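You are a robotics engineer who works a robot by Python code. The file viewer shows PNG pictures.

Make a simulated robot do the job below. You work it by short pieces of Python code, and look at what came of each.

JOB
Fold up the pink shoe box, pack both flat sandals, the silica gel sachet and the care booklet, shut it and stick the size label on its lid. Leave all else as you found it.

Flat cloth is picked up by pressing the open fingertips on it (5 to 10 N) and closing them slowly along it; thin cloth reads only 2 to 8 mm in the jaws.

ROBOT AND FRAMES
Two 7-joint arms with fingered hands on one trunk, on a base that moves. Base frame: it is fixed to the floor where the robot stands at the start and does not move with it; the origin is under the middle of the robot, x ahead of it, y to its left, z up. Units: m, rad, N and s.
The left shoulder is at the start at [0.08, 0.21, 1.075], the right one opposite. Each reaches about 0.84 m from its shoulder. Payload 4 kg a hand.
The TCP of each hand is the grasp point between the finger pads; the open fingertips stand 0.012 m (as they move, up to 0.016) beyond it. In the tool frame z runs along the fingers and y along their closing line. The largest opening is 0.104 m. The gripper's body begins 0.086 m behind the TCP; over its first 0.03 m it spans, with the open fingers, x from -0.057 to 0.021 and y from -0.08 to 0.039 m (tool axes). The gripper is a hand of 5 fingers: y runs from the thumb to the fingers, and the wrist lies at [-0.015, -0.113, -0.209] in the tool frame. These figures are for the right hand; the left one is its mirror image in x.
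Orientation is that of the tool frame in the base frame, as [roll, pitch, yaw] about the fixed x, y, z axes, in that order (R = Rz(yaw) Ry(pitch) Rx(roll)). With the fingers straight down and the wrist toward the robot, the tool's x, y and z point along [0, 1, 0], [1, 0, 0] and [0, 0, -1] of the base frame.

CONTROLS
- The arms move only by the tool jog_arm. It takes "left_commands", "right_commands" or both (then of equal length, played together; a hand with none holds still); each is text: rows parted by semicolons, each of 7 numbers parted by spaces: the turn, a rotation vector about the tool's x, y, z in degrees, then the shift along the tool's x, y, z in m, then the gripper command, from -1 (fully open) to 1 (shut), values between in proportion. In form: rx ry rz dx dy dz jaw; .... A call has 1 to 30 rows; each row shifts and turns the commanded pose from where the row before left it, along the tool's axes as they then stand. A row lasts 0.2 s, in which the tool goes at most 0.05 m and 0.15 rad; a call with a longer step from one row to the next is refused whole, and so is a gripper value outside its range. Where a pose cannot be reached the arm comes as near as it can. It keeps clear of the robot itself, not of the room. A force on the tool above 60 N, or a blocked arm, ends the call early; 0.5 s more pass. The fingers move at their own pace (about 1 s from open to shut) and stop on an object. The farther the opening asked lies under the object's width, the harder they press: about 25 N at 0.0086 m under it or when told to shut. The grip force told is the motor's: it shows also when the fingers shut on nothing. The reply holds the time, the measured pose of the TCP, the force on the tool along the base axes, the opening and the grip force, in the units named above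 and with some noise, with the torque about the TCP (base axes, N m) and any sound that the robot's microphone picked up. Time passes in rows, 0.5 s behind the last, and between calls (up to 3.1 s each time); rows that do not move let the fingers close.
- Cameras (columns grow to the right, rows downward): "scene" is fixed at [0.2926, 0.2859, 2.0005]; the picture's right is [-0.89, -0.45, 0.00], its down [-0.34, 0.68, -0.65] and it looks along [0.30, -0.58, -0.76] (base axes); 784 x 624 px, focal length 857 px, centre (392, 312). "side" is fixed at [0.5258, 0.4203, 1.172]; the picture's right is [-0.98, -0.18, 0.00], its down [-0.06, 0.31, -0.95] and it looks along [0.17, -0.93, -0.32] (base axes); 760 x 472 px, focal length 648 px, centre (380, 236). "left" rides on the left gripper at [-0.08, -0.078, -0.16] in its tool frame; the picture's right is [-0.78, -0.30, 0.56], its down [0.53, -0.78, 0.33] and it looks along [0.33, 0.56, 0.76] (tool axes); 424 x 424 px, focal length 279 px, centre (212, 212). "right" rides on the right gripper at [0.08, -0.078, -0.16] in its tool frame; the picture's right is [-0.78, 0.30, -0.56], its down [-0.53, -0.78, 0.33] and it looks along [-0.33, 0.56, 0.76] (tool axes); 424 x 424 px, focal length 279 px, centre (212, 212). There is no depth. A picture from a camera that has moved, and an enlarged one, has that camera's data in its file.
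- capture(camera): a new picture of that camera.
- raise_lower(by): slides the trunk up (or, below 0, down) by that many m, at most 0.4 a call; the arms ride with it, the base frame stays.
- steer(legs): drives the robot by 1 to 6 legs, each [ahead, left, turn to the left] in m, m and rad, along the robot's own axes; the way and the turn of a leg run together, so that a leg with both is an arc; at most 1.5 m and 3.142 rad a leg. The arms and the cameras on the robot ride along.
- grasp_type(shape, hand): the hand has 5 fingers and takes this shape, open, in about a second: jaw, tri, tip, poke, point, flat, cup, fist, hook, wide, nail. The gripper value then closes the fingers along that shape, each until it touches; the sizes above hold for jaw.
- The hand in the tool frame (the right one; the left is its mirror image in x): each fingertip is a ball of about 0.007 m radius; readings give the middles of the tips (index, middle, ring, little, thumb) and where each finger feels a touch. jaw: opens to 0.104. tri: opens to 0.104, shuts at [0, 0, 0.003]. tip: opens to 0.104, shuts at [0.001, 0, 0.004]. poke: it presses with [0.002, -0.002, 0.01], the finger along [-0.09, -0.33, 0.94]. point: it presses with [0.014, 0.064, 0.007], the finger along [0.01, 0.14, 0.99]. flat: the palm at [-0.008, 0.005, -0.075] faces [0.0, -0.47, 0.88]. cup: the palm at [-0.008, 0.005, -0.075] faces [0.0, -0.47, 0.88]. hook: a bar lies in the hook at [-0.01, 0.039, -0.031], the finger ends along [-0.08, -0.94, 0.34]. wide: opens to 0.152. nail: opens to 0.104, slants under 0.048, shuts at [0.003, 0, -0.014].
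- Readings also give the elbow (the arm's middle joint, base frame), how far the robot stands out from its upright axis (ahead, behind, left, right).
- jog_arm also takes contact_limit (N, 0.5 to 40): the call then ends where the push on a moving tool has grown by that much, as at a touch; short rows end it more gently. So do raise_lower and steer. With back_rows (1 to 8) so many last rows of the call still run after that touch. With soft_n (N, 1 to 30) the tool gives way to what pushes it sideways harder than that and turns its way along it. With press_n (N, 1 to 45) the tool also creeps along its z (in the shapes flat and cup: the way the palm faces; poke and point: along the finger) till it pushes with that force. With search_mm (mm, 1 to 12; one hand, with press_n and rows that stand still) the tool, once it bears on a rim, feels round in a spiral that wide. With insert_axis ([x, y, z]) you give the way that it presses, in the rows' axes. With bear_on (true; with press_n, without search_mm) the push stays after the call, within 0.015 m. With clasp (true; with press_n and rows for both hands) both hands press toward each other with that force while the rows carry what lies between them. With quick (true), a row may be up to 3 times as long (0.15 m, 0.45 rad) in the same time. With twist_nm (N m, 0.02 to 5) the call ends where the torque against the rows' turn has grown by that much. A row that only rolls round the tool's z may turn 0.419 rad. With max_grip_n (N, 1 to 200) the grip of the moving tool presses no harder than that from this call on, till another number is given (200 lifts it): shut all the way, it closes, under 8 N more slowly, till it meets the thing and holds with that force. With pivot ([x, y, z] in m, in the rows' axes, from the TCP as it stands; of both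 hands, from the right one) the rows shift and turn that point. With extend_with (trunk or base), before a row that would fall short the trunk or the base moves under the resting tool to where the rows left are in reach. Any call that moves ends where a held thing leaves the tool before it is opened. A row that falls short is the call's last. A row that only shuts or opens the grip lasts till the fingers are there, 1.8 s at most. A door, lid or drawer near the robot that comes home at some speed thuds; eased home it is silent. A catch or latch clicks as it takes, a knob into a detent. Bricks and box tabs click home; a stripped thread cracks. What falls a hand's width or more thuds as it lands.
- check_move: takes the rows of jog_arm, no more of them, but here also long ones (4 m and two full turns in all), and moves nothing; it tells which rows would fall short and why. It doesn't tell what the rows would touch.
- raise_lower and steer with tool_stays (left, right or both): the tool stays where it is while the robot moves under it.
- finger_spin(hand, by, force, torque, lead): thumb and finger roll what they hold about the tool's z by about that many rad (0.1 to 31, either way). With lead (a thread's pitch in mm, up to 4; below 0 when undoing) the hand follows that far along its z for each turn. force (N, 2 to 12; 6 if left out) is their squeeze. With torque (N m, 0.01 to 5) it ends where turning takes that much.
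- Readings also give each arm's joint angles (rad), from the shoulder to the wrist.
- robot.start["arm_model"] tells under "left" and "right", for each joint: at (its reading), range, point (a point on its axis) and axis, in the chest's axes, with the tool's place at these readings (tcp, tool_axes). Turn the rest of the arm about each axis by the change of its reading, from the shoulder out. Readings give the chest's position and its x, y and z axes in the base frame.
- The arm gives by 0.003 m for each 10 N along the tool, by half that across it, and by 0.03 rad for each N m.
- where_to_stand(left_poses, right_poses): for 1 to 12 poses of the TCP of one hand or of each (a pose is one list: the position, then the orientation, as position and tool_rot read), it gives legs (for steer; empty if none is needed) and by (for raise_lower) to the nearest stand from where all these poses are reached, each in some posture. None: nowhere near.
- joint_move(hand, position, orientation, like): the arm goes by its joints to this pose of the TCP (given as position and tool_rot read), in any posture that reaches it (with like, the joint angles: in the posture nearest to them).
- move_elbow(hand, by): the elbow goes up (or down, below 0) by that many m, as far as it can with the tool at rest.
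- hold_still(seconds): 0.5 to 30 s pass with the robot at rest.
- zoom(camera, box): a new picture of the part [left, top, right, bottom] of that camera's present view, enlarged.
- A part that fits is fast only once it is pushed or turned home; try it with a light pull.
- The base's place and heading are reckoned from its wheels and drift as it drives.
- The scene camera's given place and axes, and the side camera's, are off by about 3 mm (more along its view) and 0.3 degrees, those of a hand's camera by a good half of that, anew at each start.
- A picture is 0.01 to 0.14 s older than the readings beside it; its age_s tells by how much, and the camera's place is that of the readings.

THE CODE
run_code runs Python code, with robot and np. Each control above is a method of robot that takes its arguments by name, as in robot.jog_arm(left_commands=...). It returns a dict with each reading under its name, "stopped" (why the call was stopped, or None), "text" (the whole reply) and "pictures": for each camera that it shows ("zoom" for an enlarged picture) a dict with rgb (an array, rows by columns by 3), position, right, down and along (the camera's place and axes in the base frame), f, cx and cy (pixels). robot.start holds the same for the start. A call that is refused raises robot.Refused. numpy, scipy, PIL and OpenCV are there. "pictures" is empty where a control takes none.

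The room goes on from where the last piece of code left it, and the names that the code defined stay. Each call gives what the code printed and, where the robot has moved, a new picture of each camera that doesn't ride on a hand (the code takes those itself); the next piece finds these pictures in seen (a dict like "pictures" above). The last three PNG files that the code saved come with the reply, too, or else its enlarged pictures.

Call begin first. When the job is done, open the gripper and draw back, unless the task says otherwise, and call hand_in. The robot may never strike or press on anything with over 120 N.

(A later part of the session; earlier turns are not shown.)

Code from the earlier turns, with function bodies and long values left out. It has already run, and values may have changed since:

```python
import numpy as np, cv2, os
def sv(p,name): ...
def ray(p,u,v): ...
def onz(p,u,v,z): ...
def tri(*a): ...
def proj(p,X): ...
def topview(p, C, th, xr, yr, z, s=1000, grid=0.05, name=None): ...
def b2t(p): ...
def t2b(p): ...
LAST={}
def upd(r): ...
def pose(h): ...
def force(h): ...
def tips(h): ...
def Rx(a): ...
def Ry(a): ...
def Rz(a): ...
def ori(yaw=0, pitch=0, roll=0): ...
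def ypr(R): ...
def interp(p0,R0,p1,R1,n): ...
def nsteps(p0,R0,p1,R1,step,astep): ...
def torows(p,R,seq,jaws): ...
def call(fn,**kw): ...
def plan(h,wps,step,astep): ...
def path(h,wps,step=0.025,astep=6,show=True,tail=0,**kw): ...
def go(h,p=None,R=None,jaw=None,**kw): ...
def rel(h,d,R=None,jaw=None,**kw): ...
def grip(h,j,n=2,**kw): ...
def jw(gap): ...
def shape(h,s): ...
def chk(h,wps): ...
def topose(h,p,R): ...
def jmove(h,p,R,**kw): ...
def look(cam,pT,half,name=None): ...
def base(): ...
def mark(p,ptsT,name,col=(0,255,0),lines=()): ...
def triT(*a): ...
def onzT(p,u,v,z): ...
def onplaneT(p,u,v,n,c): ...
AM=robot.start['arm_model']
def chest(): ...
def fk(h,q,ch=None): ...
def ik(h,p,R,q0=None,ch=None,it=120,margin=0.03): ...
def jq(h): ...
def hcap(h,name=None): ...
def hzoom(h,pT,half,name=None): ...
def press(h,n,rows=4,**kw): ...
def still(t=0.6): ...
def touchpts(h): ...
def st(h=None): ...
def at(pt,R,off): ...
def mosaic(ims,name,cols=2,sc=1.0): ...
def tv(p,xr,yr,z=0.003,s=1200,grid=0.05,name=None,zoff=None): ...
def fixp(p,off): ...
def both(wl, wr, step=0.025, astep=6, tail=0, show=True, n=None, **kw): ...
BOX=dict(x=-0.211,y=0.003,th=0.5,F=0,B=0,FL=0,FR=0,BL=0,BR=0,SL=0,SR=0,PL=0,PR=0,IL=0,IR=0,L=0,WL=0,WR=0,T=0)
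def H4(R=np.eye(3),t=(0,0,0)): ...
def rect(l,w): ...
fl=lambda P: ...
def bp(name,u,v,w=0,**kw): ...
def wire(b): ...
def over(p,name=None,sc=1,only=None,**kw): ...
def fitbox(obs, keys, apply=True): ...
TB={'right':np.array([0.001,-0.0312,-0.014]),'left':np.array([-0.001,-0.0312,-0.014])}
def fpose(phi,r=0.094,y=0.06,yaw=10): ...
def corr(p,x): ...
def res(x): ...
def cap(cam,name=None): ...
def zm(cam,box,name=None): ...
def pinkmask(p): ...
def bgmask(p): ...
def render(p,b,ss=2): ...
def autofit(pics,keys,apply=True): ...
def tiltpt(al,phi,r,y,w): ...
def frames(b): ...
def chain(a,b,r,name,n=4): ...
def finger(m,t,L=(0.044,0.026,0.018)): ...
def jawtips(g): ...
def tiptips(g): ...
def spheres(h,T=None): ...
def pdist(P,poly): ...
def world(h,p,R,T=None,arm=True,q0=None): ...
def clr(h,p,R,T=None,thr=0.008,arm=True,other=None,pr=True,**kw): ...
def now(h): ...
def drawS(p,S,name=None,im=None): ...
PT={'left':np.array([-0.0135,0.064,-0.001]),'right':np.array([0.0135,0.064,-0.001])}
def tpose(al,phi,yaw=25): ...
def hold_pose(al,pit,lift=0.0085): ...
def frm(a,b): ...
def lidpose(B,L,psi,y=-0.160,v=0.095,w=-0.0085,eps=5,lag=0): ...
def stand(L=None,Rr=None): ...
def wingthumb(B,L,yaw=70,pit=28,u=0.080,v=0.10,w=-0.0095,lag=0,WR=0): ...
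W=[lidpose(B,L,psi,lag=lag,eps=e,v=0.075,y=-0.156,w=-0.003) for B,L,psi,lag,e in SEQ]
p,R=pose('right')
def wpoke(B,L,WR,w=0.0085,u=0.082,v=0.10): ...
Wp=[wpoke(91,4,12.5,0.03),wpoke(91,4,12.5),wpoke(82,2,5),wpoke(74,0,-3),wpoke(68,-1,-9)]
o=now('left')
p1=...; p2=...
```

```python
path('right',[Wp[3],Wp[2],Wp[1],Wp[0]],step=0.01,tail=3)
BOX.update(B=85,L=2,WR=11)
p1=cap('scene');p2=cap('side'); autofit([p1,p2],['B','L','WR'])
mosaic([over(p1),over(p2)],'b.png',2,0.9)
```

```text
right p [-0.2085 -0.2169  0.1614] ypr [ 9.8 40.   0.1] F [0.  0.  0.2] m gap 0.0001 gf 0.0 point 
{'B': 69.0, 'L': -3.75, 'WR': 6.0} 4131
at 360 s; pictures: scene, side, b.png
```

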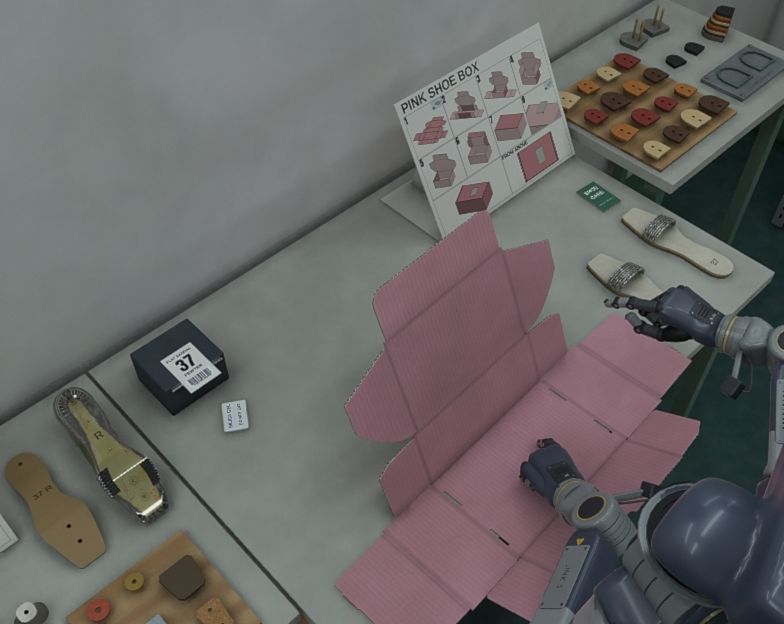

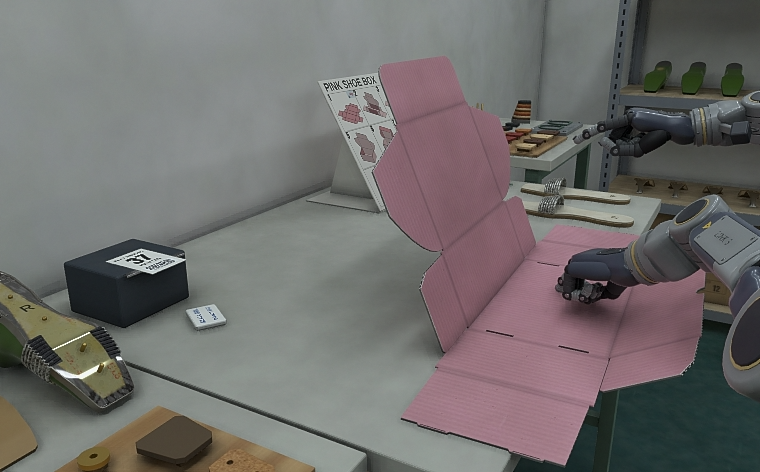

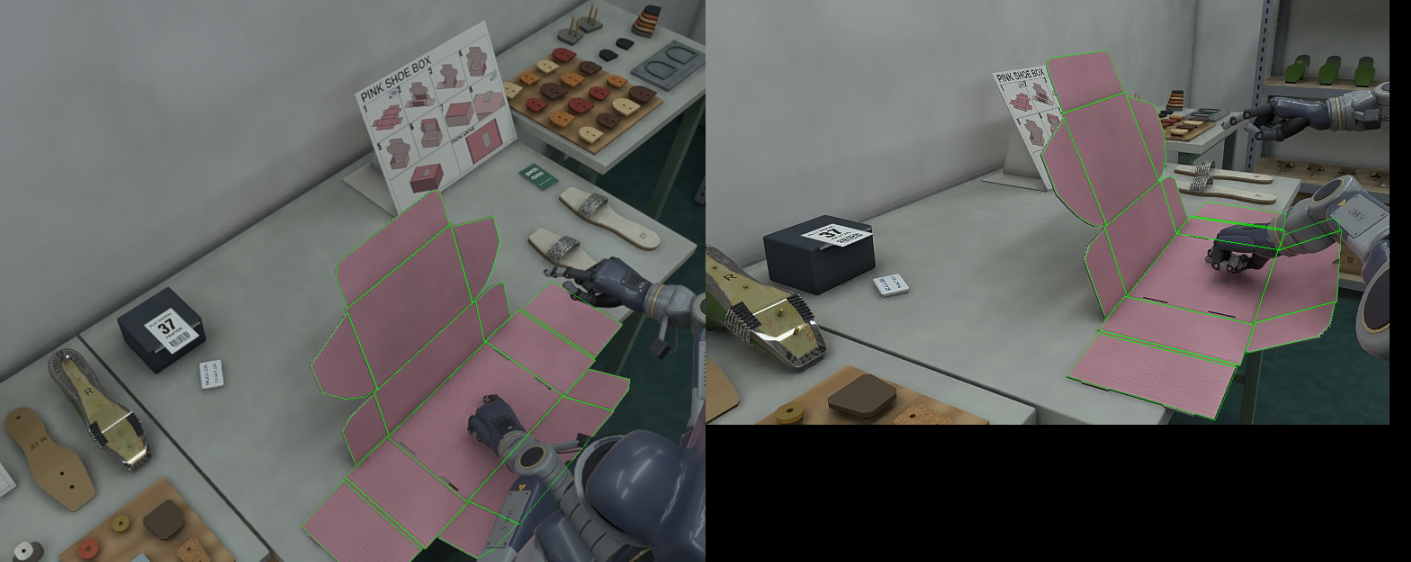

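```python
rel('left',[0,0,0.03],step=0.006); path('left',[(pose('left')[0]+[0,0.02,0.07],),([-0.21,0.14,0.12],ori(-70,3))])
call('steer',legs=[[-0.09,0.02,0]],tool_stays='left'); call('raise_lower',by=0.04,tool_stays='left'); st(); print(base())
p1=cap('scene');p2=cap('side'); autofit([p1,p2],['x','y','th','B','L','F'])
R=ori(-72,3); wh=(at(bp('base',0.025,0.035,0.011),R,PT['left']),R)
clr('left',*wh,'point',thr=0.025,F=122)
o=world('left',*wh,'point')[0]
def fpose(phi,r=0.093,y=0.035,yaw=20):
    R=ori(yaw,float(np.interp(phi,[0,20,70,90,120],[30,25,0,0,-5])))
    return (at(bp('F',r,y,-0.0095,F=phi),R,TB['right']),R)
W=[fpose(a) for a in (26,35,45,55,65,75,85,95,105,112,118)]
for w,a in zip(W,(30,35,45,55,65,75,85,95,105,112,118)): clr('right',*w,'nail',other=o,F=a)
pre=(W[0][0]+[-0.035,-0.01,0.004],W[0][1])
chk('right',[(pre[0]+[0,0,0.08],pre[1]),pre]+W)
```

```text
left p [-0.2462  0.0155  0.0071] ypr [-25.   12.1  -0.1] F [0.2 0.9 0.3]  gap 0.0961 gf 0.0 point 
left p [-0.2121  0.1385  0.1168] ypr [-70.    3.    0.2] F [0.1 0.3 0. ]  gap 0.0961 gf 0.1 point 
left p [-0.2113  0.1382  0.1169] ypr [-70.    3.    0.1] F [-0.2  0.3  0.1]  gap 0.0961 gf 0.0 point 
right p [-0.2957 -0.1963  0.2007] ypr [ 9.6 40.   0. ] F [-0.6  0.2 -0.5]  gap 0.0001 gf 0.0 point 
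(array([-0.6838,  0.0063]), np.float64(0.08087458048112015), 1.2268)
{'x': -0.2171, 'y': 0.0186, 'th': 1.6875, 'B': 68.75, 'L': -1.75, 'F': 30.75} 4669
l [-0.2    0.119  0.008] [-72.   3.   0.] I3/base:2 I3/table:5 T0/F:17 T0/FL:18 I2/base:19 I2/table:22 T1/F:23 T1/FL:24
r [-0.36  -0.011  0.032] [20. 22.  0.] T3/F:6
r [-0.354 -0.011  0.043] [20.  17.5  0. ] T3/F:-0
r [-0.345 -0.011  0.054] [20.  12.5  0. ] T3/F:-0
r [-0.335 -0.011  0.062] [20.   7.5  0. ] T3/F:-0
r [-0.322 -0.01   0.069] [20.   2.5  0. ] T3/F:-0
r [-0.308 -0.01   0.075] [20. -0.  0.] T3/F:-0
r [-0.292 -0.01   0.079] [20. -0.  0.] T3/F:-0
r [-0.276 -0.009  0.081] [20.  -0.8 -0. ] T3/F:-0
r [-0.261 -0.009  0.078] [20.  -2.5  0. ] T3/F:-0
r [-0.25  -0.009  0.075] [20.  -3.7  0. ] T3/F:-0
r [-0.241 -0.009  0.072] [20.  -4.7  0. ] T3/F:-0
right hand would fall short: row 3, 4, 5, 16, 17, 18 (row 3: the arm would meet the robot's body; short by 0.02 m and 0.035 rad; another posture of the arm reaches the last pose; with extend_with the robot looks for a place from which the rows are in reach)
right fingertips at the last pose, as now bent (base frame): [[0.442, -0.462, 0.847], [0.377, -0.487, 0.91], [0.376, -0.501, 0.915], [0.375, -0.514, 0.919], [0.412, -0.458, 0.876]]
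at 368 s; pictures: scene, side
```

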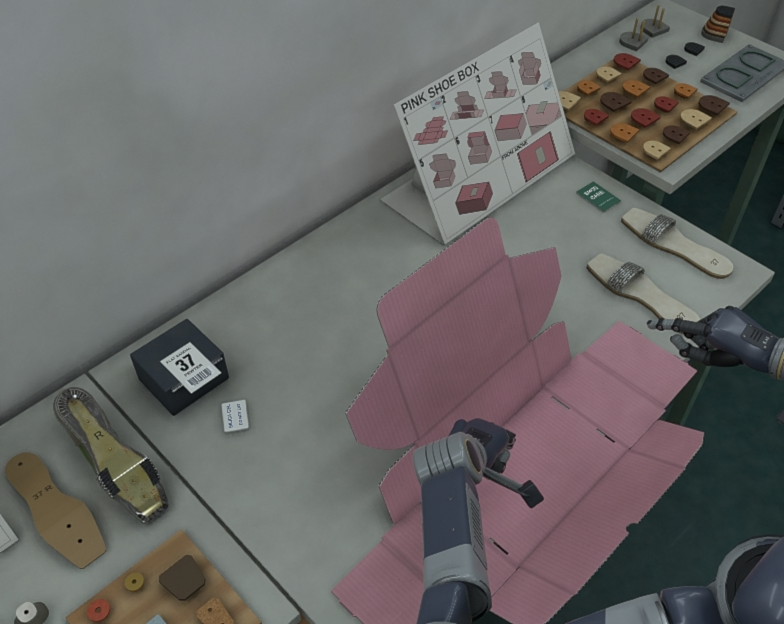

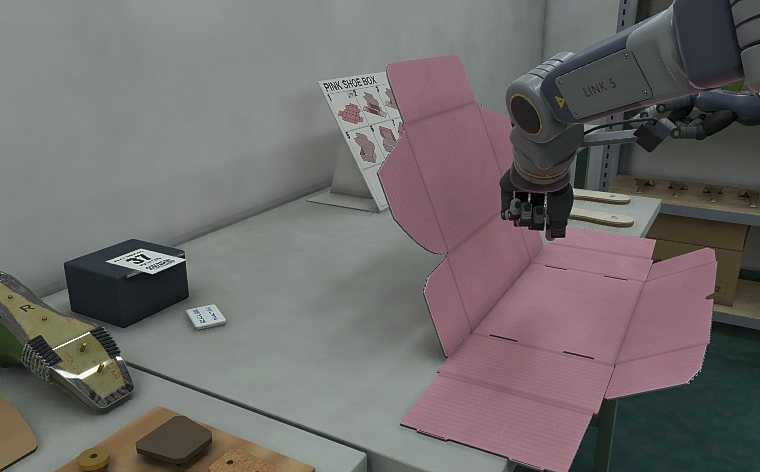

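```python
call('steer',legs=[[-0.04,0,0]],tool_stays='left'); print(base())
path('left',[(wh[0]+[0,0,0.03],wh[1])]); go('left',wh[0]+[0,0,0.002],step=0.006,show=False)
def vpress(h,n,rows=8,**kw):
    ax=pose(h)[1].T@np.array([0,0,-1.]); return press(h,n,rows,insert_axis=[float(a) for a in ax],**kw)
vpress('left',20,10,bear_on=True)
go('right',[-0.38,-0.2,0.16],ori(35,15)); shape('right','nail'); grip('right',jw(0.046)); print(jq('right'),b2t(LAST['right_elbow']))
W=[fpose(a,y=0.045,yaw=25) for a in (26,35,45,55,65,75,85,95,105,112,118)]
pre=(W[0][0]+[-0.035,-0.01,0.004],W[0][1])
chk('right',[(pre[0]+[0,0,0.08],pre[1]),pre]+W)
```

```text
(array([-0.7261,  0.0062]), np.float64(-0.09101275805812697), 1.2273)
left p [-0.1992  0.1178  0.0369] ypr [-71.7   2.8  -0.2] F [-0.  -0.2 -0.2]  gap 0.0961 gf 0.1 point 
left p [-0.1989  0.1193 -0.0004] ypr [-71.6   5.8  -0.5] F [-1.4  4.2 13.8] m gap 0.0 gf 0.0 point {'I': array([-0.1914,  0.0509,  0.0038])}
right p [-0.3797 -0.1995  0.1592] ypr [35.1 15.   0.1] F [-1.2  0.5  0.6]  gap 0.0001 gf 0.0 point 
right p [-0.3795 -0.1998  0.1594] ypr [35.  15.1  0.1] F [-0.1  0.   0.1] m gap 0.0441 gf 0.0 nail 
[ 1.251 -0.134 -0.532  2.267  0.834 -1.784 -0.998] [-0.6703 -0.1512  0.1451]
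every row is in reach
right fingertips at the last pose, as now bent (base frame): [[0.409, -0.479, 0.861], [0.379, -0.493, 0.898], [0.378, -0.509, 0.906], [0.379, -0.521, 0.913], [0.348, -0.485, 0.867]]
at 380 s; pictures: scene, side
```

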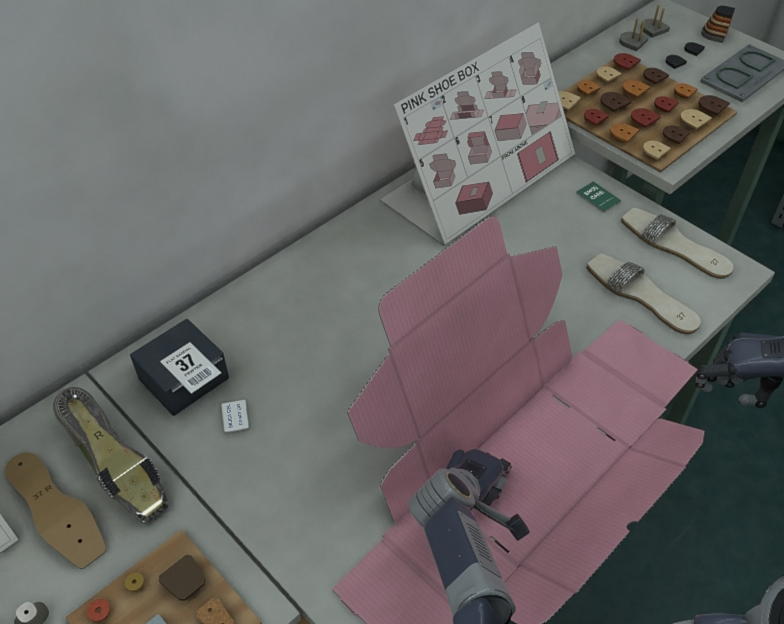

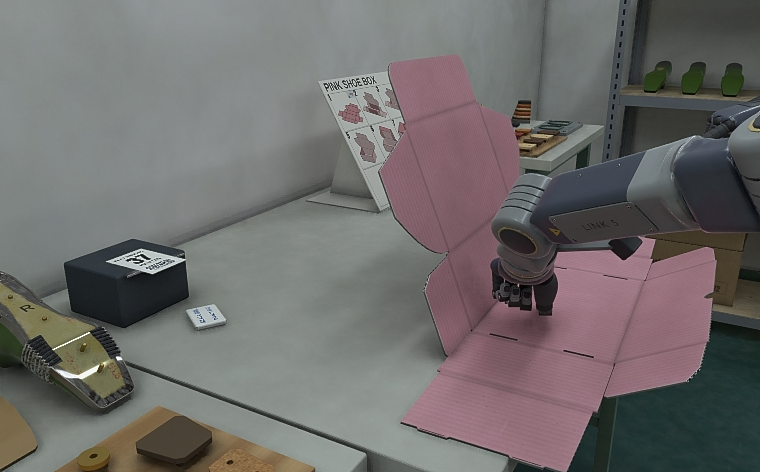

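```python
q,e=ik('right',*pose('right'),q0=[1.3,0.8,-1.2,2.2,1.0,-1.3,0]); print(q,e,fk('right',q)[2][3])
jmove('right',*pose('right'),like=[float(x) for x in q]); print(jq('right'))
r=chk('right',[(pre[0]+[0,0,0.08],pre[1]),pre]+W)
if 'every row' in r['text']:
    path('right',[(pre[0]+[0,0,0.08],pre[1]),pre]); path('right',W[:1],step=0.006)
    ims=[]
    for ww in (W[1:4],W[4:7],W[7:9],W[9:10]):
        r=path('right',ww,step=0.006,astep=3,tail=4); st('left')
        ims.append(look('side',[-0.28,0.1,0.06],0.13))
        if r['stopped'] or np.linalg.norm(LAST['_last']['right_mean force'])>6: break
    mosaic(ims,'a.png',2,0.8)
    BOX['F']=110
    p1=cap('scene');p2=cap('side'); autofit([p1,p2],['x','y','th','B','F']); mosaic([over(p1),over(p2)],'b.png',2,0.9)
```

```text
[ 1.8348  1.4002 -2.1065  2.2552  1.2451 -0.3812 -0.1924] 7.723954542027509e-05 [-0.7458 -0.4701  0.4075]
right p [-0.3798 -0.1985  0.1605] ypr [35.  15.2  0.1] F [ 0.1  0.3 -0.1]  gap 0.0441 gf 0.1 nail 
[ 1.84   1.396 -2.094  2.265  1.243 -0.396 -0.188]
right hand would fall short: row 5, 6 (row 5: joint 3 at its end (1 is at the shoulder); short by 0.011 m and 0.0 rad; another posture of the arm reaches the last pose; with extend_with the robot looks for a place from which the rows are in reach)
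right fingertips at the last pose, as now bent (base frame): [[0.409, -0.482, 0.86], [0.379, -0.495, 0.897], [0.379, -0.511, 0.905], [0.379, -0.523, 0.912], [0.349, -0.488, 0.866]]
at 385 s; pictures: scene, side
```

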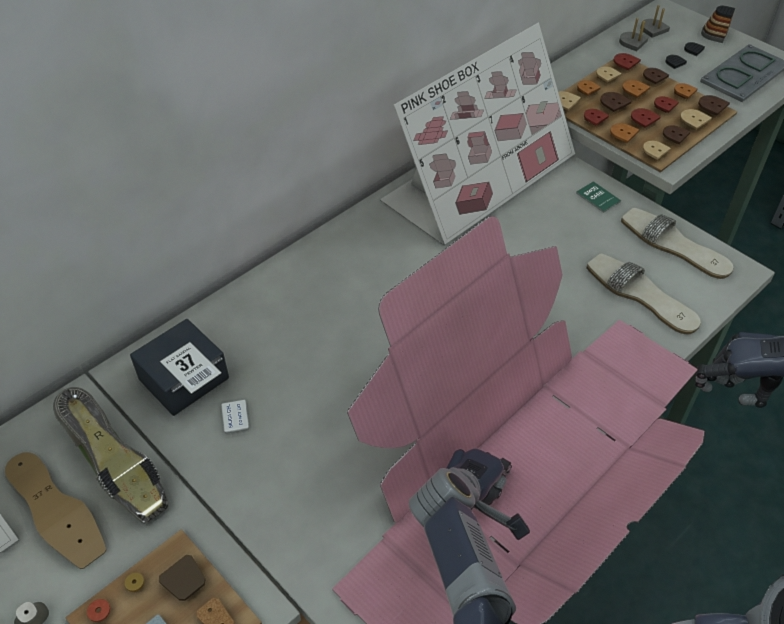

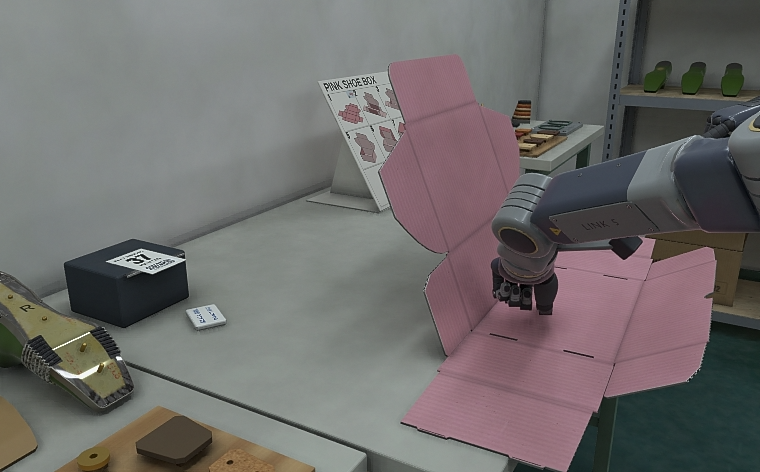

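```python
call('move_elbow',hand='right',by=-0.17); print(jq('right'),b2t(LAST['right_elbow']))
r=chk('right',[(pre[0]+[0,0,0.08],pre[1]),pre]+W)
if 'every row' in r['text']:
    path('right',[(pre[0]+[0,0,0.08],pre[1]),pre]); path('right',W[:1],step=0.006)
    ims=[]
    for ww in (W[1:4],W[4:7],W[7:9],W[9:10]):
        r=path('right',ww,step=0.006,astep=3,tail=4); st('left')
        ims.append(look('side',[-0.28,0.1,0.06],0.13))
        if r['stopped'] or np.linalg.norm(LAST['_last']['right_mean force'])>6: break
    mosaic(ims,'a.png',2,0.8)
    BOX['F']=110
    p1=cap('scene');p2=cap('side'); autofit([p1,p2],['x','y','th','B','F']); mosaic([over(p1),over(p2)],'b.png',2,0.9)
```

```text
>> right hand out of reach, approached as far as the arm can: row 1
[ 1.857  1.368 -2.084  2.265  1.25  -0.424 -0.213] [-0.7441 -0.4835  0.3905]
right hand would fall short: row 5, 6 (row 5: joint 3 at its end (1 is at the shoulder); short by 0.011 m and 0.0 rad; another posture of the arm reaches the last pose; with extend_with the robot looks for a place from which the rows are in reach)
right fingertips at the last pose, as now bent (base frame): [[0.409, -0.482, 0.86], [0.379, -0.495, 0.897], [0.379, -0.511, 0.905], [0.379, -0.523, 0.912], [0.349, -0.488, 0.866]]
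at 385 s; pictures: scene, side
```

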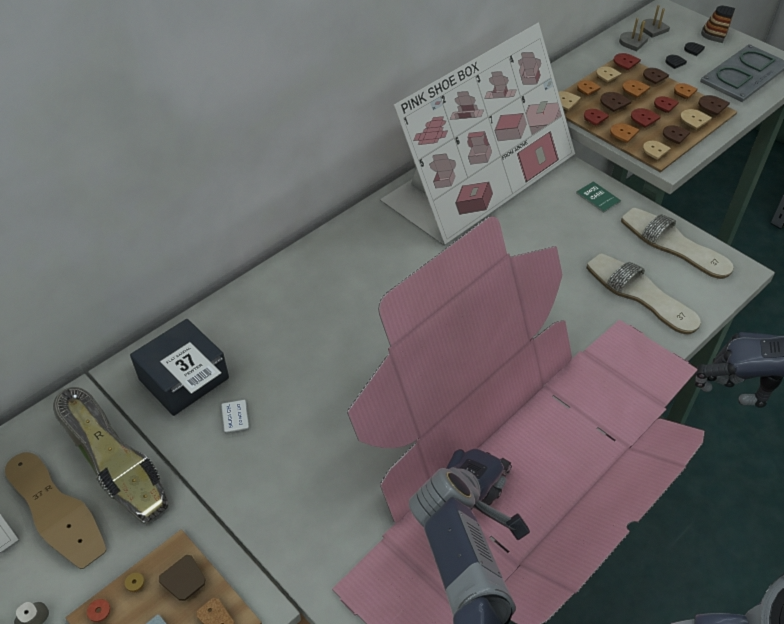

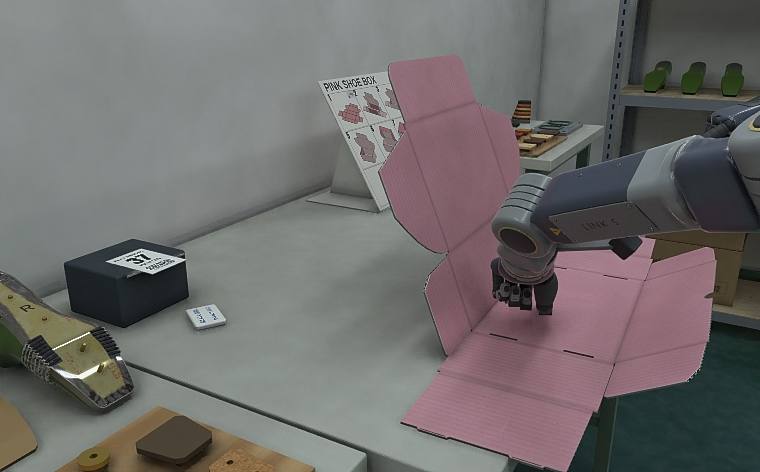

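```python
def ik_all(h,p,R,n=30,seed=0):
    rng=np.random.default_rng(seed); rg=np.array(AM[h]['range']); out=[]
    for k in range(n):
        q0=np.array([rng.uniform(0,1.6),rng.uniform(0.2,1.4),rng.uniform(-1.8,-0.3),rng.uniform(0.8,2.2),rng.uniform(0,2),rng.uniform(-1.8,-0.3),rng.uniform(-2,2)])
        q,e=ik(h,p,R,q0,it=60)
        if e<5e-4:
            u=(q-rg.mean(1))/(rg[:,1]-rg[:,0])*2; out.append(((u**4).sum()+0.15*(q[1]-0.85)**2,q))
    return sorted(out,key=lambda x:x[0])
def jbest(h,p,R):
    c=ik_all(h,p,R); print(c[0],fk(h,c[0][1])[2][3]); return jmove(h,p,R,like=[float(x) for x in c[0][1]])
jbest('right',pre[0]+[0.01,-0.04,0.085],pre[1]); print(jq('right'))
r=chk('right',[pre]+W)
if 'every row' in r['text']:
    path('right',[pre]); path('right',W[:1],step=0.006)
    ims=[]
    for ww in (W[1:4],W[4:7],W[7:9],W[9:10]):
        r=path('right',ww,step=0.006,astep=3,tail=4); st('left')
        ims.append(look('side',[-0.28,0.1,0.06],0.13))
        if r['stopped'] or np.linalg.norm(LAST['_last']['right_mean force'])>6: break
    mosaic(ims,'a.png',2,0.8)
    BOX['F']=110
    p1=cap('scene');p2=cap('side'); autofit([p1,p2],['x','y','th','B','F']); mosaic([over(p1),over(p2)],'b.png',2,0.9)
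```

```text
(np.float64(0.9387156773348586), array([-0.3971, -0.5986,  0.0768,  2.3131,  0.1763, -0.6939, -0.1508])) [-0.8225 -0.2578  0.2094]
right p [-0.3863 -0.0673  0.1232] ypr [24.8 22.2  0.1] F [ 0.2 -0.2 -1.4]  gap 0.0441 gf 0.0 nail 
[-0.367 -0.604  0.042  2.311  0.161 -0.681 -0.157]
every row is in reach
right fingertips at the last pose, as now bent (base frame): [[0.41, -0.481, 0.859], [0.38, -0.494, 0.896], [0.379, -0.51, 0.904], [0.38, -0.522, 0.911], [0.349, -0.487, 0.865]]
right p [-0.395  -0.0296  0.0336] ypr [25.4 22.1 -0.1] F [ 0.6  0.3 -0.6]  gap 0.0441 gf 0.1 nail 
right p [-0.3611 -0.018   0.0322] ypr [24.9 21.6 -0.1] F [-0.5  0.1 -0.5]  gap 0.0441 gf 0.0 nail 
right p [-0.334  -0.0189  0.062 ] ypr [24.9  7.8  0.1] F [-1.2 -0.  -2.9] m gap 0.0449 gf 0.1 nail {'T': array([-0.3589, -0.0317,  0.075 ])}
left p [-0.1981  0.1151  0.0024] ypr [-71.2   5.9  -0.7] F [ 0.9 -1.6 19.8] m gap 0.0962 gf 0.0 point {'I': array([-0.1915,  0.0473,  0.0037])}
right p [-0.2955 -0.0151  0.0809] ypr [25.1 -0.1  0.1] F [-2.6 -1.  -2. ] m gap 0.0447 gf 0.1 nail {'T': array([-0.3172, -0.0269,  0.0971])}
left p [-0.1984  0.1154  0.0024] ypr [-71.3   5.9  -0.7] F [ 0.  -0.9 20. ] m gap 0.0 gf 0.0 point {'I': array([-0.1922,  0.0482,  0.0039])}
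right p [-0.2595 -0.0165  0.0785] ypr [24.8 -2.5  0.1] F [-3.5  0.7 -0.3] m gap 0.0458 gf 0.0 nail {'T': array([-0.282 , -0.0291,  0.0868])}
left p [-0.1984  0.1154  0.0025] ypr [-71.3   5.9  -0.6] F [ 0.3 -0.9 19.8] m gap 0.0 gf 0.1 point {'I': array([-0.1927,  0.0481,  0.0045])}
right p [-0.2512 -0.0171  0.0758] ypr [25.2 -3.7 -0.1] F [-3.1 -0.1  0.2] m gap 0.0448 gf 0.1 nail {'T': array([-0.2725, -0.0291,  0.0826])}
left p [-0.1983  0.1151  0.0025] ypr [-71.2   5.9  -0.6] F [ 0.5 -1.2 19.6] m gap 0.096 gf 0.0 point {'I': array([-0.1925,  0.0468,  0.0045])}
{'x': -0.2156, 'y': 0.0151, 'th': 1.625, 'B': 69.0, 'F': 90.0} 4440
at 403 s; pictures: scene, side, a.png, b.png
```

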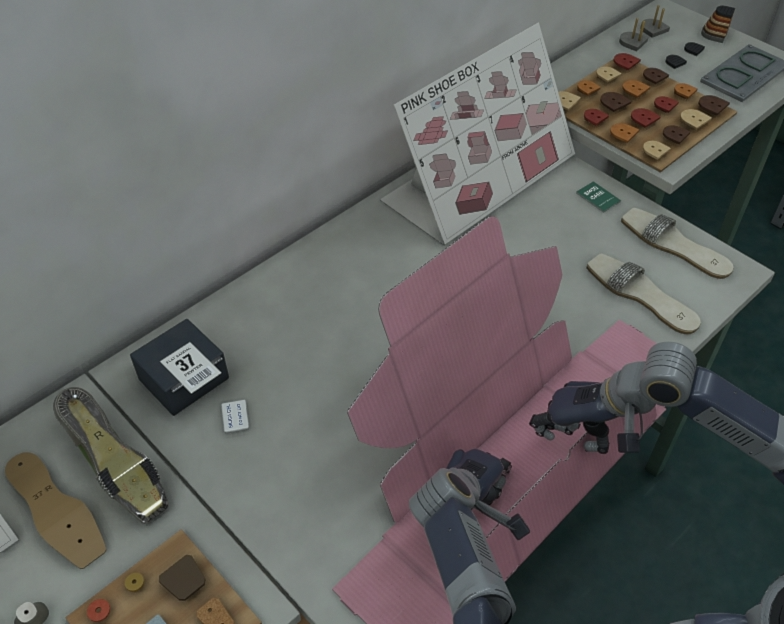

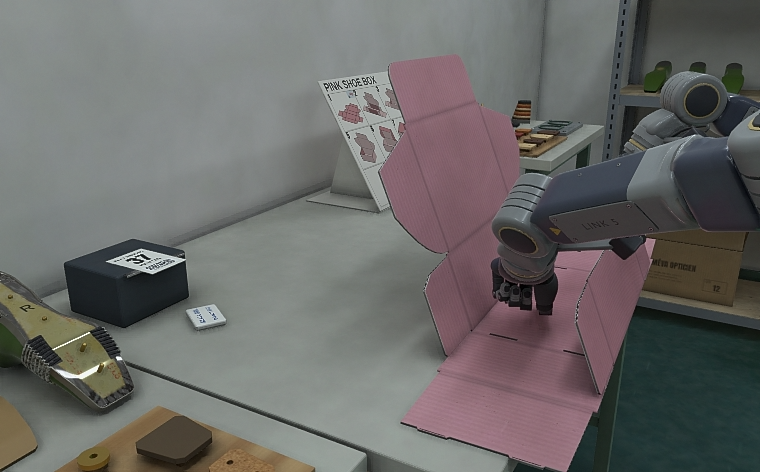

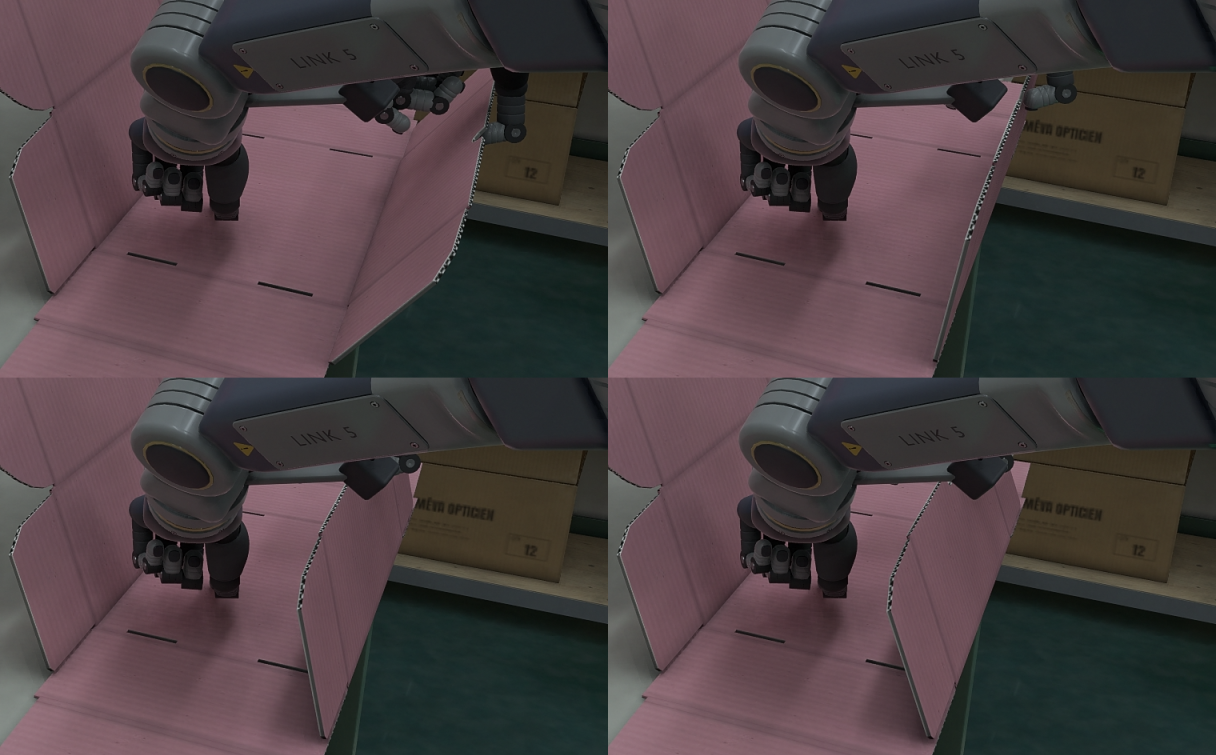

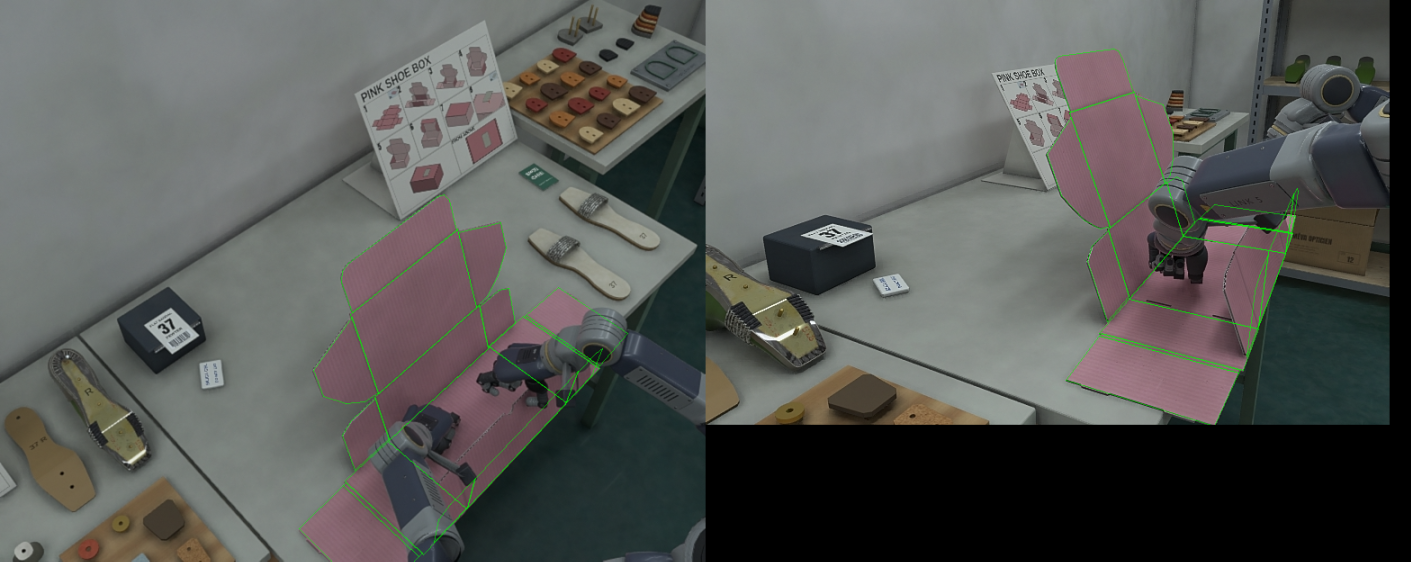

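```python
fitbox([(p2,'FL',0.084,0.089,577,320),(p2,'FL',0.084,0.003,601,393)],['F','FL'],apply=False)
path('right',[fpose(119,y=0.045,yaw=25)],step=0.004,tail=5)
pa=look('side',[-0.28,0.1,0.06],0.13)
path('right',[fpose(a,y=0.045,yaw=25) for a in (110,100,90,80,72)],step=0.008,tail=4)
pb=look('side',[-0.28,0.1,0.06],0.13)
mosaic([over(pa,only=['F','FL'],F=119),over(pb,only=['F','FL'],F=90)],'a.png')
```

```text
{'F': 112.5278, 'FL': -0.7719} res mm [0.3 2.7 0.5 3.7]
right p [-0.2381 -0.0194  0.0713] ypr [24.7 -4.7 -0. ] F [-2.9  0.9  1. ] m gap 0.0454 gf 0.0 nail {'T': array([-0.2598, -0.0314,  0.0795])}
right p [-0.3115 -0.0231  0.0717] ypr [25.1 -0.  -0.1] F [-0.2  0.4 -0. ] m gap 0.0451 gf 0.1 nail
at 408 s; pictures: scene, side, a.png
```

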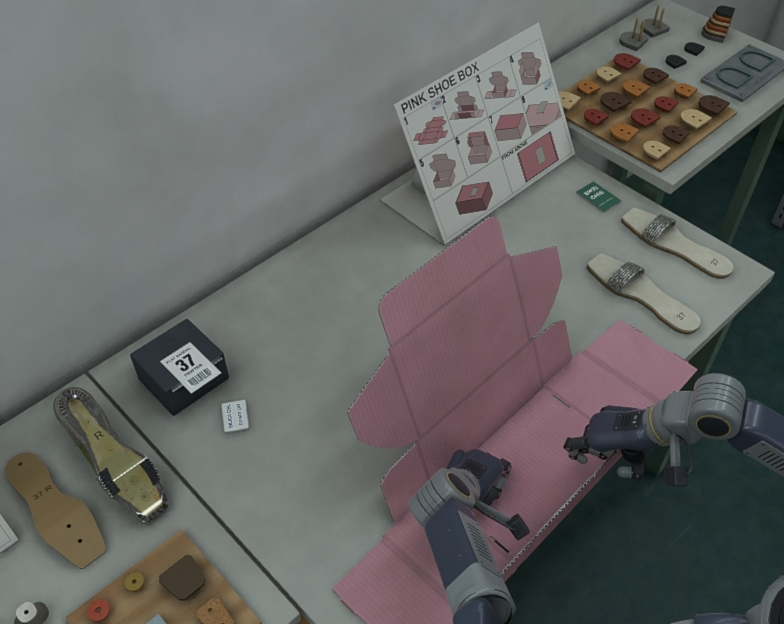

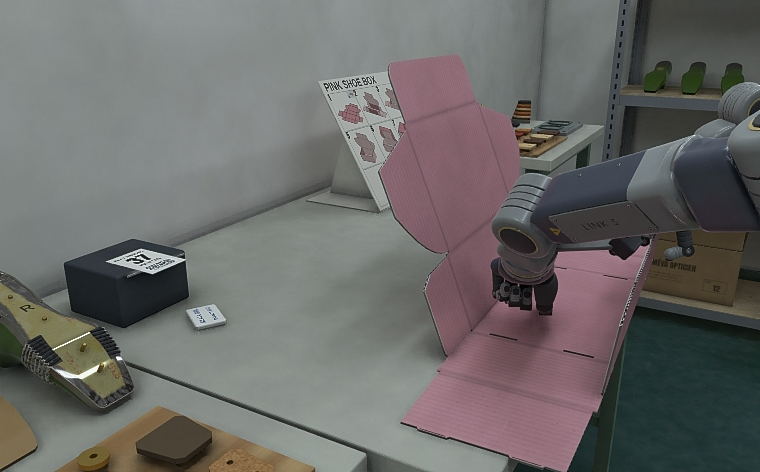

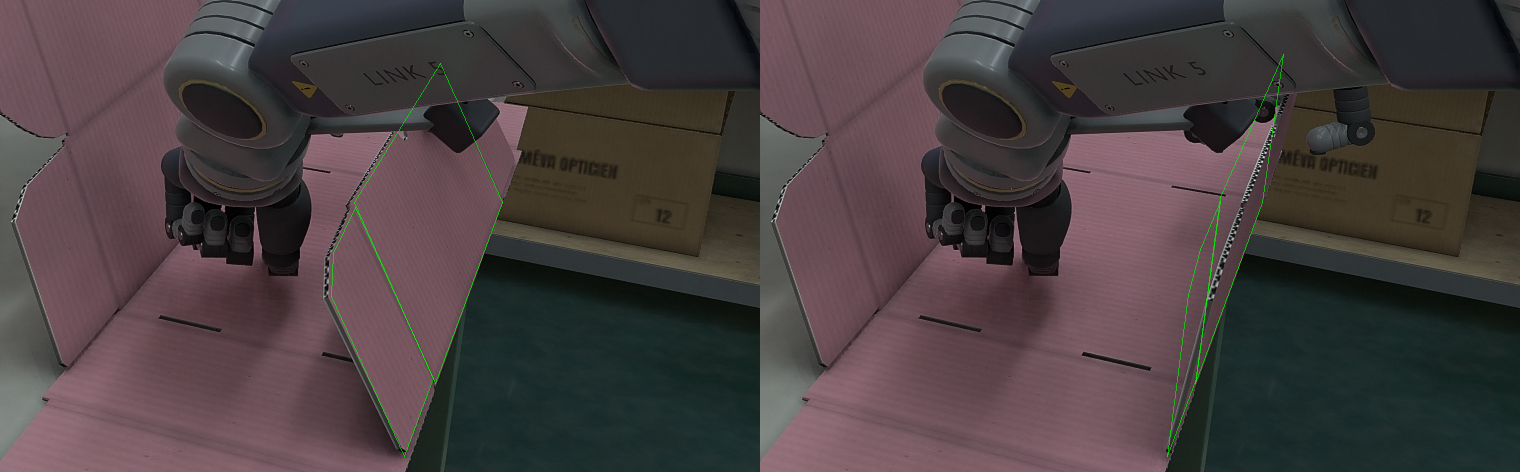

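```python
fitbox([(pb,'FL',0.084,0.089,1211-760,296)],['F'],apply=False)
clr('left',*pose('left'),thr=0.02,F=129)
path('right',[fpose(a,y=0.045,yaw=25) for a in (85,100,112,120,127)],step=0.006,tail=5); st('left')
pa=look('side',[-0.28,0.1,0.06],0.13)
path('right',[fpose(a,y=0.045,yaw=25) for a in (115,100,90,80)],step=0.008,tail=4)
pb=look('side',[-0.28,0.1,0.06],0.13)
mosaic([over(pa,only=['F','FL'],F=128),over(pb,only=['F','FL'],F=90)],'a.png')
```

```text
{'F': 83.9318} res mm [-0.5  1.7]
l [-0.198  0.115  0.002] [-71.3   5.9  -0.7] I3/base:-1 I3/table:2 T0/F:7 T0/FL:7 T1/F:13 T1/FL:13 I2/base:15 palm/F:17 I2/table:18
right p [-0.2279 -0.0164  0.0658] ypr [25.  -4.8 -0.1] F [-3.2 -0.1  1. ] m gap 0.0451 gf 0.1 nail {'T': array([-0.2503, -0.0288,  0.0741])}
left p [-0.1984  0.1155  0.0024] ypr [-71.2   5.9  -0.6] F [ 0.7 -1.1 19.7] m gap 0.0001 gf 0.0 point {'I': array([-0.1921,  0.0479,  0.0041])}
right p [-0.298  -0.0216  0.0773] ypr [25.  -0.3  0.5] F [-0.1  0.1  0.3] m gap 0.0452 gf 0.1 nail
at 416 s; pictures: scene, side, a.png
```

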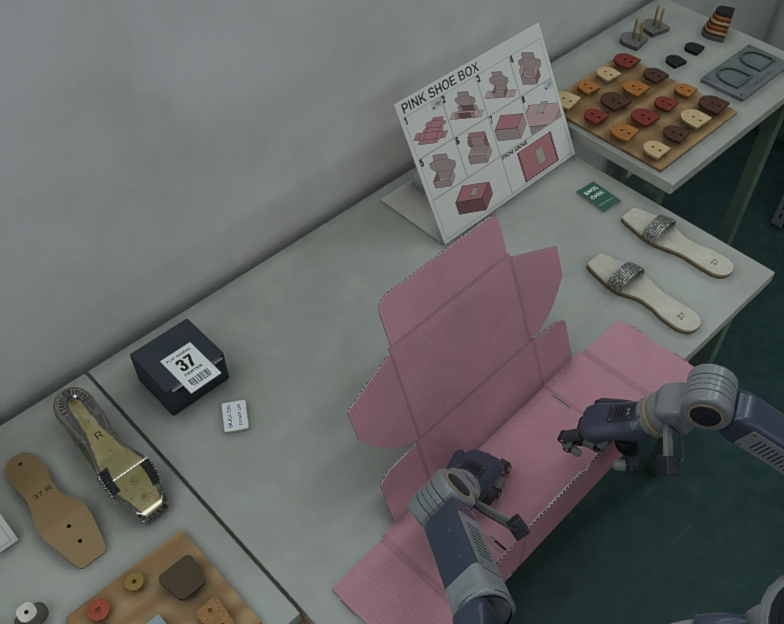

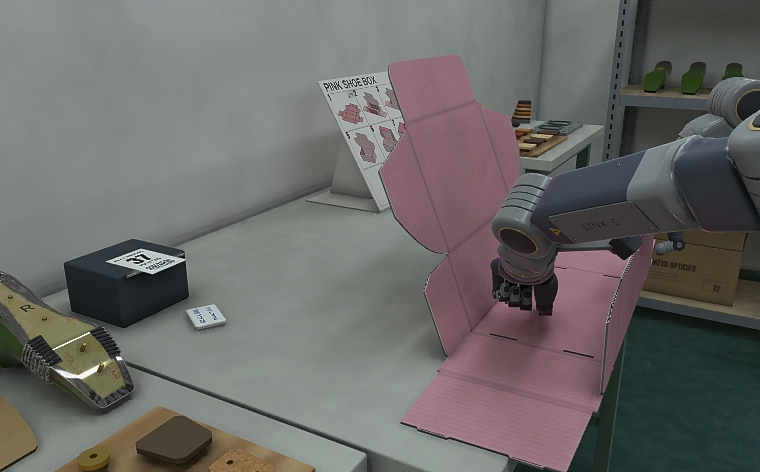

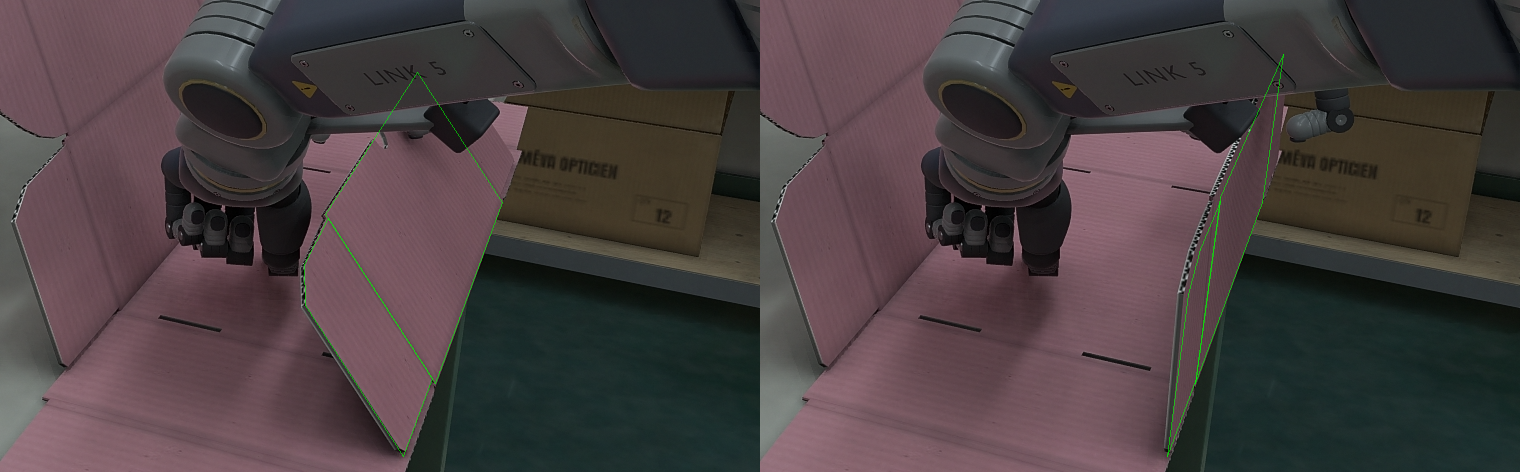

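```python
BOX['F']=91.5
rel('right',[0.008,0,0.06]); go('right',[-0.40,-0.22,0.15],ori(30,25)); shape('right','point'); print(jq('right'))
def earpose(n,a,yaw,pit=25,u=0.066,v=0.042,w=-0.0085,**kw):
    h='right' if n[1]=='R' else 'left'; sg=1 if n in('FL','BR') else -1
    R=Rz(BOX['th'])@ori(yaw*(1 if h=='right' else -1),pit)
    return (at(bp(n,u,sg*v,w,**{n:a},**kw),R,PT[h]),R)
o=now('left')
FS=((0,25),(15,32),(30,40),(45,50),(60,60),(75,70),(90,80),(105,88),(122,95))
for a,y in FS: clr('right',*earpose('FR',a,y),'point',other=o,FR=a)
chk('right',[earpose('FR',0,25,w=-0.03)]+[earpose('FR',a,y) for a,y in FS])
print()
BS=((0,85),(15,85),(30,85),(45,85),(60,85),(75,82),(90,78),(105,72),(122,65))
for a,y in BS: clr('right',*earpose('BR',a,y,B=80),'point',other=o,FR=86,BR=a,B=80)
clr('left',*pose('left'),thr=0.02,B=91)
```

```text
right p [-0.2909 -0.021   0.1369] ypr [25.  -0.3  0.5] F [ 0.3 -0.2  0. ]  gap 0.0452 gf 0.0 nail 
right p [-0.4    -0.221   0.1489] ypr [29.8 24.9 -0.2] F [-0.1 -0.3  0.2]  gap 0.0452 gf 0.1 nail 
[ 0.365 -0.351  0.499  2.229  1.194 -1.504 -1.145]
r [-0.351 -0.231  0.016] [26.6 25.   0. ] I3/FR:-0
r [-0.329 -0.236  0.015] [33.6 25.  -0. ] I3/FR:-0
r [-0.306 -0.236  0.015] [41.6 25.   0. ] I3/FR:-0
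r [-0.282 -0.232  0.014] [51.6 25.   0. ] I3/FR:-0
r [-0.26  -0.223  0.014] [61.6 25.   0. ] I3/FR:-0
r [-0.242 -0.21   0.014] [71.6 25.   0. ] I3/FR:-0
r [-0.228 -0.193  0.014] [81.6 25.  -0. ] I3/FR:0
r [-0.22  -0.174  0.014] [89.6 25.   0. ] I3/FR:0
r [-0.219 -0.153  0.014] [96.6 25.   0. ] I3/FR:-0
every row is in reach
right fingertips at the last pose, as now bent (base frame): [[0.355, -0.56, 0.824], [0.358, -0.653, 0.842], [0.372, -0.66, 0.842], [0.384, -0.664, 0.845], [0.341, -0.599, 0.833]]

r [-0.096 -0.246  0.013] [86.6 25.   0. ] I2/BR:-4 I3/BR:-2 I1/BR:2 IK!0.059
r [-0.113 -0.247  0.016] [86.6 25.   0. ] I2/BR:-1 I3/BR:0 I1/BR:6 IK!0.048
r [-0.129 -0.243  0.019] [86.6 25.   0. ] I3/BR:0 I2/BR:2 IK!0.036
r [-0.144 -0.234  0.022] [86.6 25.   0. ] I3/BR:0 I2/BR:5 IK!0.024
r [-0.157 -0.222  0.024] [86.6 25.   0. ] I3/BR:-0 I2/BR:7 IK!0.013
r [-0.169 -0.208  0.026] [83.6 25.   0. ] I3/BR:-0
r [-0.178 -0.192  0.026] [79.6 25.   0. ] I3/BR:-0
r [-0.184 -0.174  0.026] [73.6 25.   0. ] I3/BR:-0
r [-0.187 -0.154  0.025] [66.6 25.   0. ] I3/BR:-0 T3/FR:7
l [-0.198  0.115  0.002] [-71.2   5.9  -0.6] I3/base:-1 I3/table:2 knuck/B:9 L1/B:12 I2/base:15 I2/table:18 L2/B:19
at 421 s; pictures: scene, side
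```

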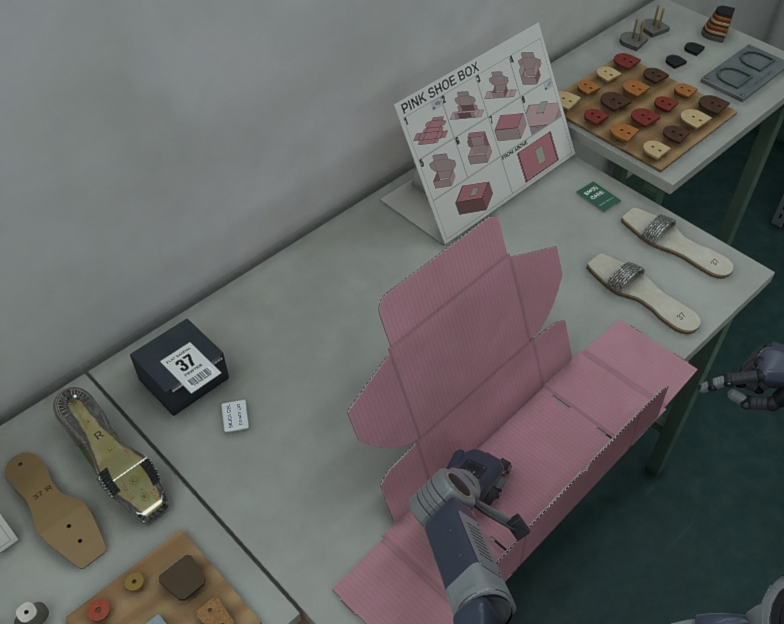

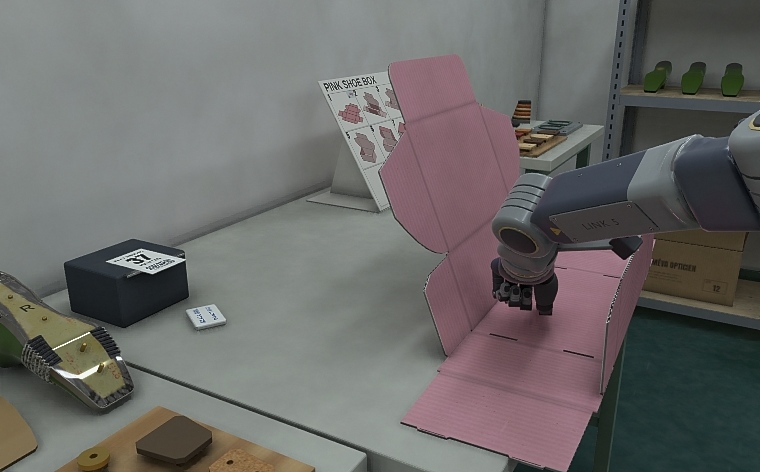

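```python
w=earpose('FR',0,25,w=-0.035); path('right',[(w[0]+[-0.01,0,0.05],w[1]),w])
ims=[]
for seg in (FS[0:3],FS[3:6],FS[6:8],[(120,94)]):
    r=path('right',[earpose('FR',a,y) for a,y in seg],step=0.006,astep=4,tail=4)
    ims.append(look('scene',[-0.25,-0.14,0.05],0.1))
    if r['stopped'] or np.linalg.norm(LAST['_last']['right_mean force'])>4.5: break
else:
    path('right',[earpose('FR',a,y) for a,y in ((105,88),(90,80),(75,75),(65,72))],step=0.008,tail=3)
    ims.append(over(look('scene',[-0.25,-0.14,0.05],0.1),only=['F','FR','base'],FR=85)); ims.append(over(hcap('right'),sc=1.47,only=['F','FR','base'],FR=85))
mosaic(ims,'a.png',3,0.66); st('left')
```

```text
right p [-0.3759 -0.2332  0.0176] ypr [26.6 25.1 -0.1] F [-0.2  0.3 -0.1]  gap 0.0 gf 0.1 point 
right p [-0.3061 -0.2349  0.0144] ypr [41.8 25.  -0.1] F [-1.9 -0.9 -0.3] m gap 0.0962 gf 0.0 point {'I': array([-0.2653, -0.1853,  0.0378])}
right p [-0.2416 -0.2103  0.0145] ypr [71.3 25.1  0.3] F [-0.5 -1.2 -0.2] m gap 0.0962 gf 0.1 point {'I': array([-0.2379, -0.1426,  0.0391])}
right p [-0.2207 -0.1735  0.0134] ypr [89.6 25.2 -0.1] F [ 0.1 -1.   0.5] m gap 0.0002 gf 0.0 point {'I': array([-0.2385, -0.1087,  0.0365])}
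right p [-0.2199 -0.1552  0.0137] ypr [96.1 24.8  0. ] F [ 0.3 -0.9  0.4] m gap 0.0959 gf 0.0 point {'I': array([-0.2452, -0.0944,  0.0359])}
right p [-0.2454 -0.22    0.0137] ypr [73.8 25.1 -0.1] F [-0.4  0.3 -0.4] m gap 0.0959 gf 0.1 point 
left p [-0.1983  0.1157  0.0024] ypr [-71.3   5.9  -0.6] F [-0.6  0.4 20. ] m gap 0.0961 gf 0.1 point {'I': array([-0.1919,  0.0474,  0.004 ])}
at 439 s; pictures: scene, side, a.png
```

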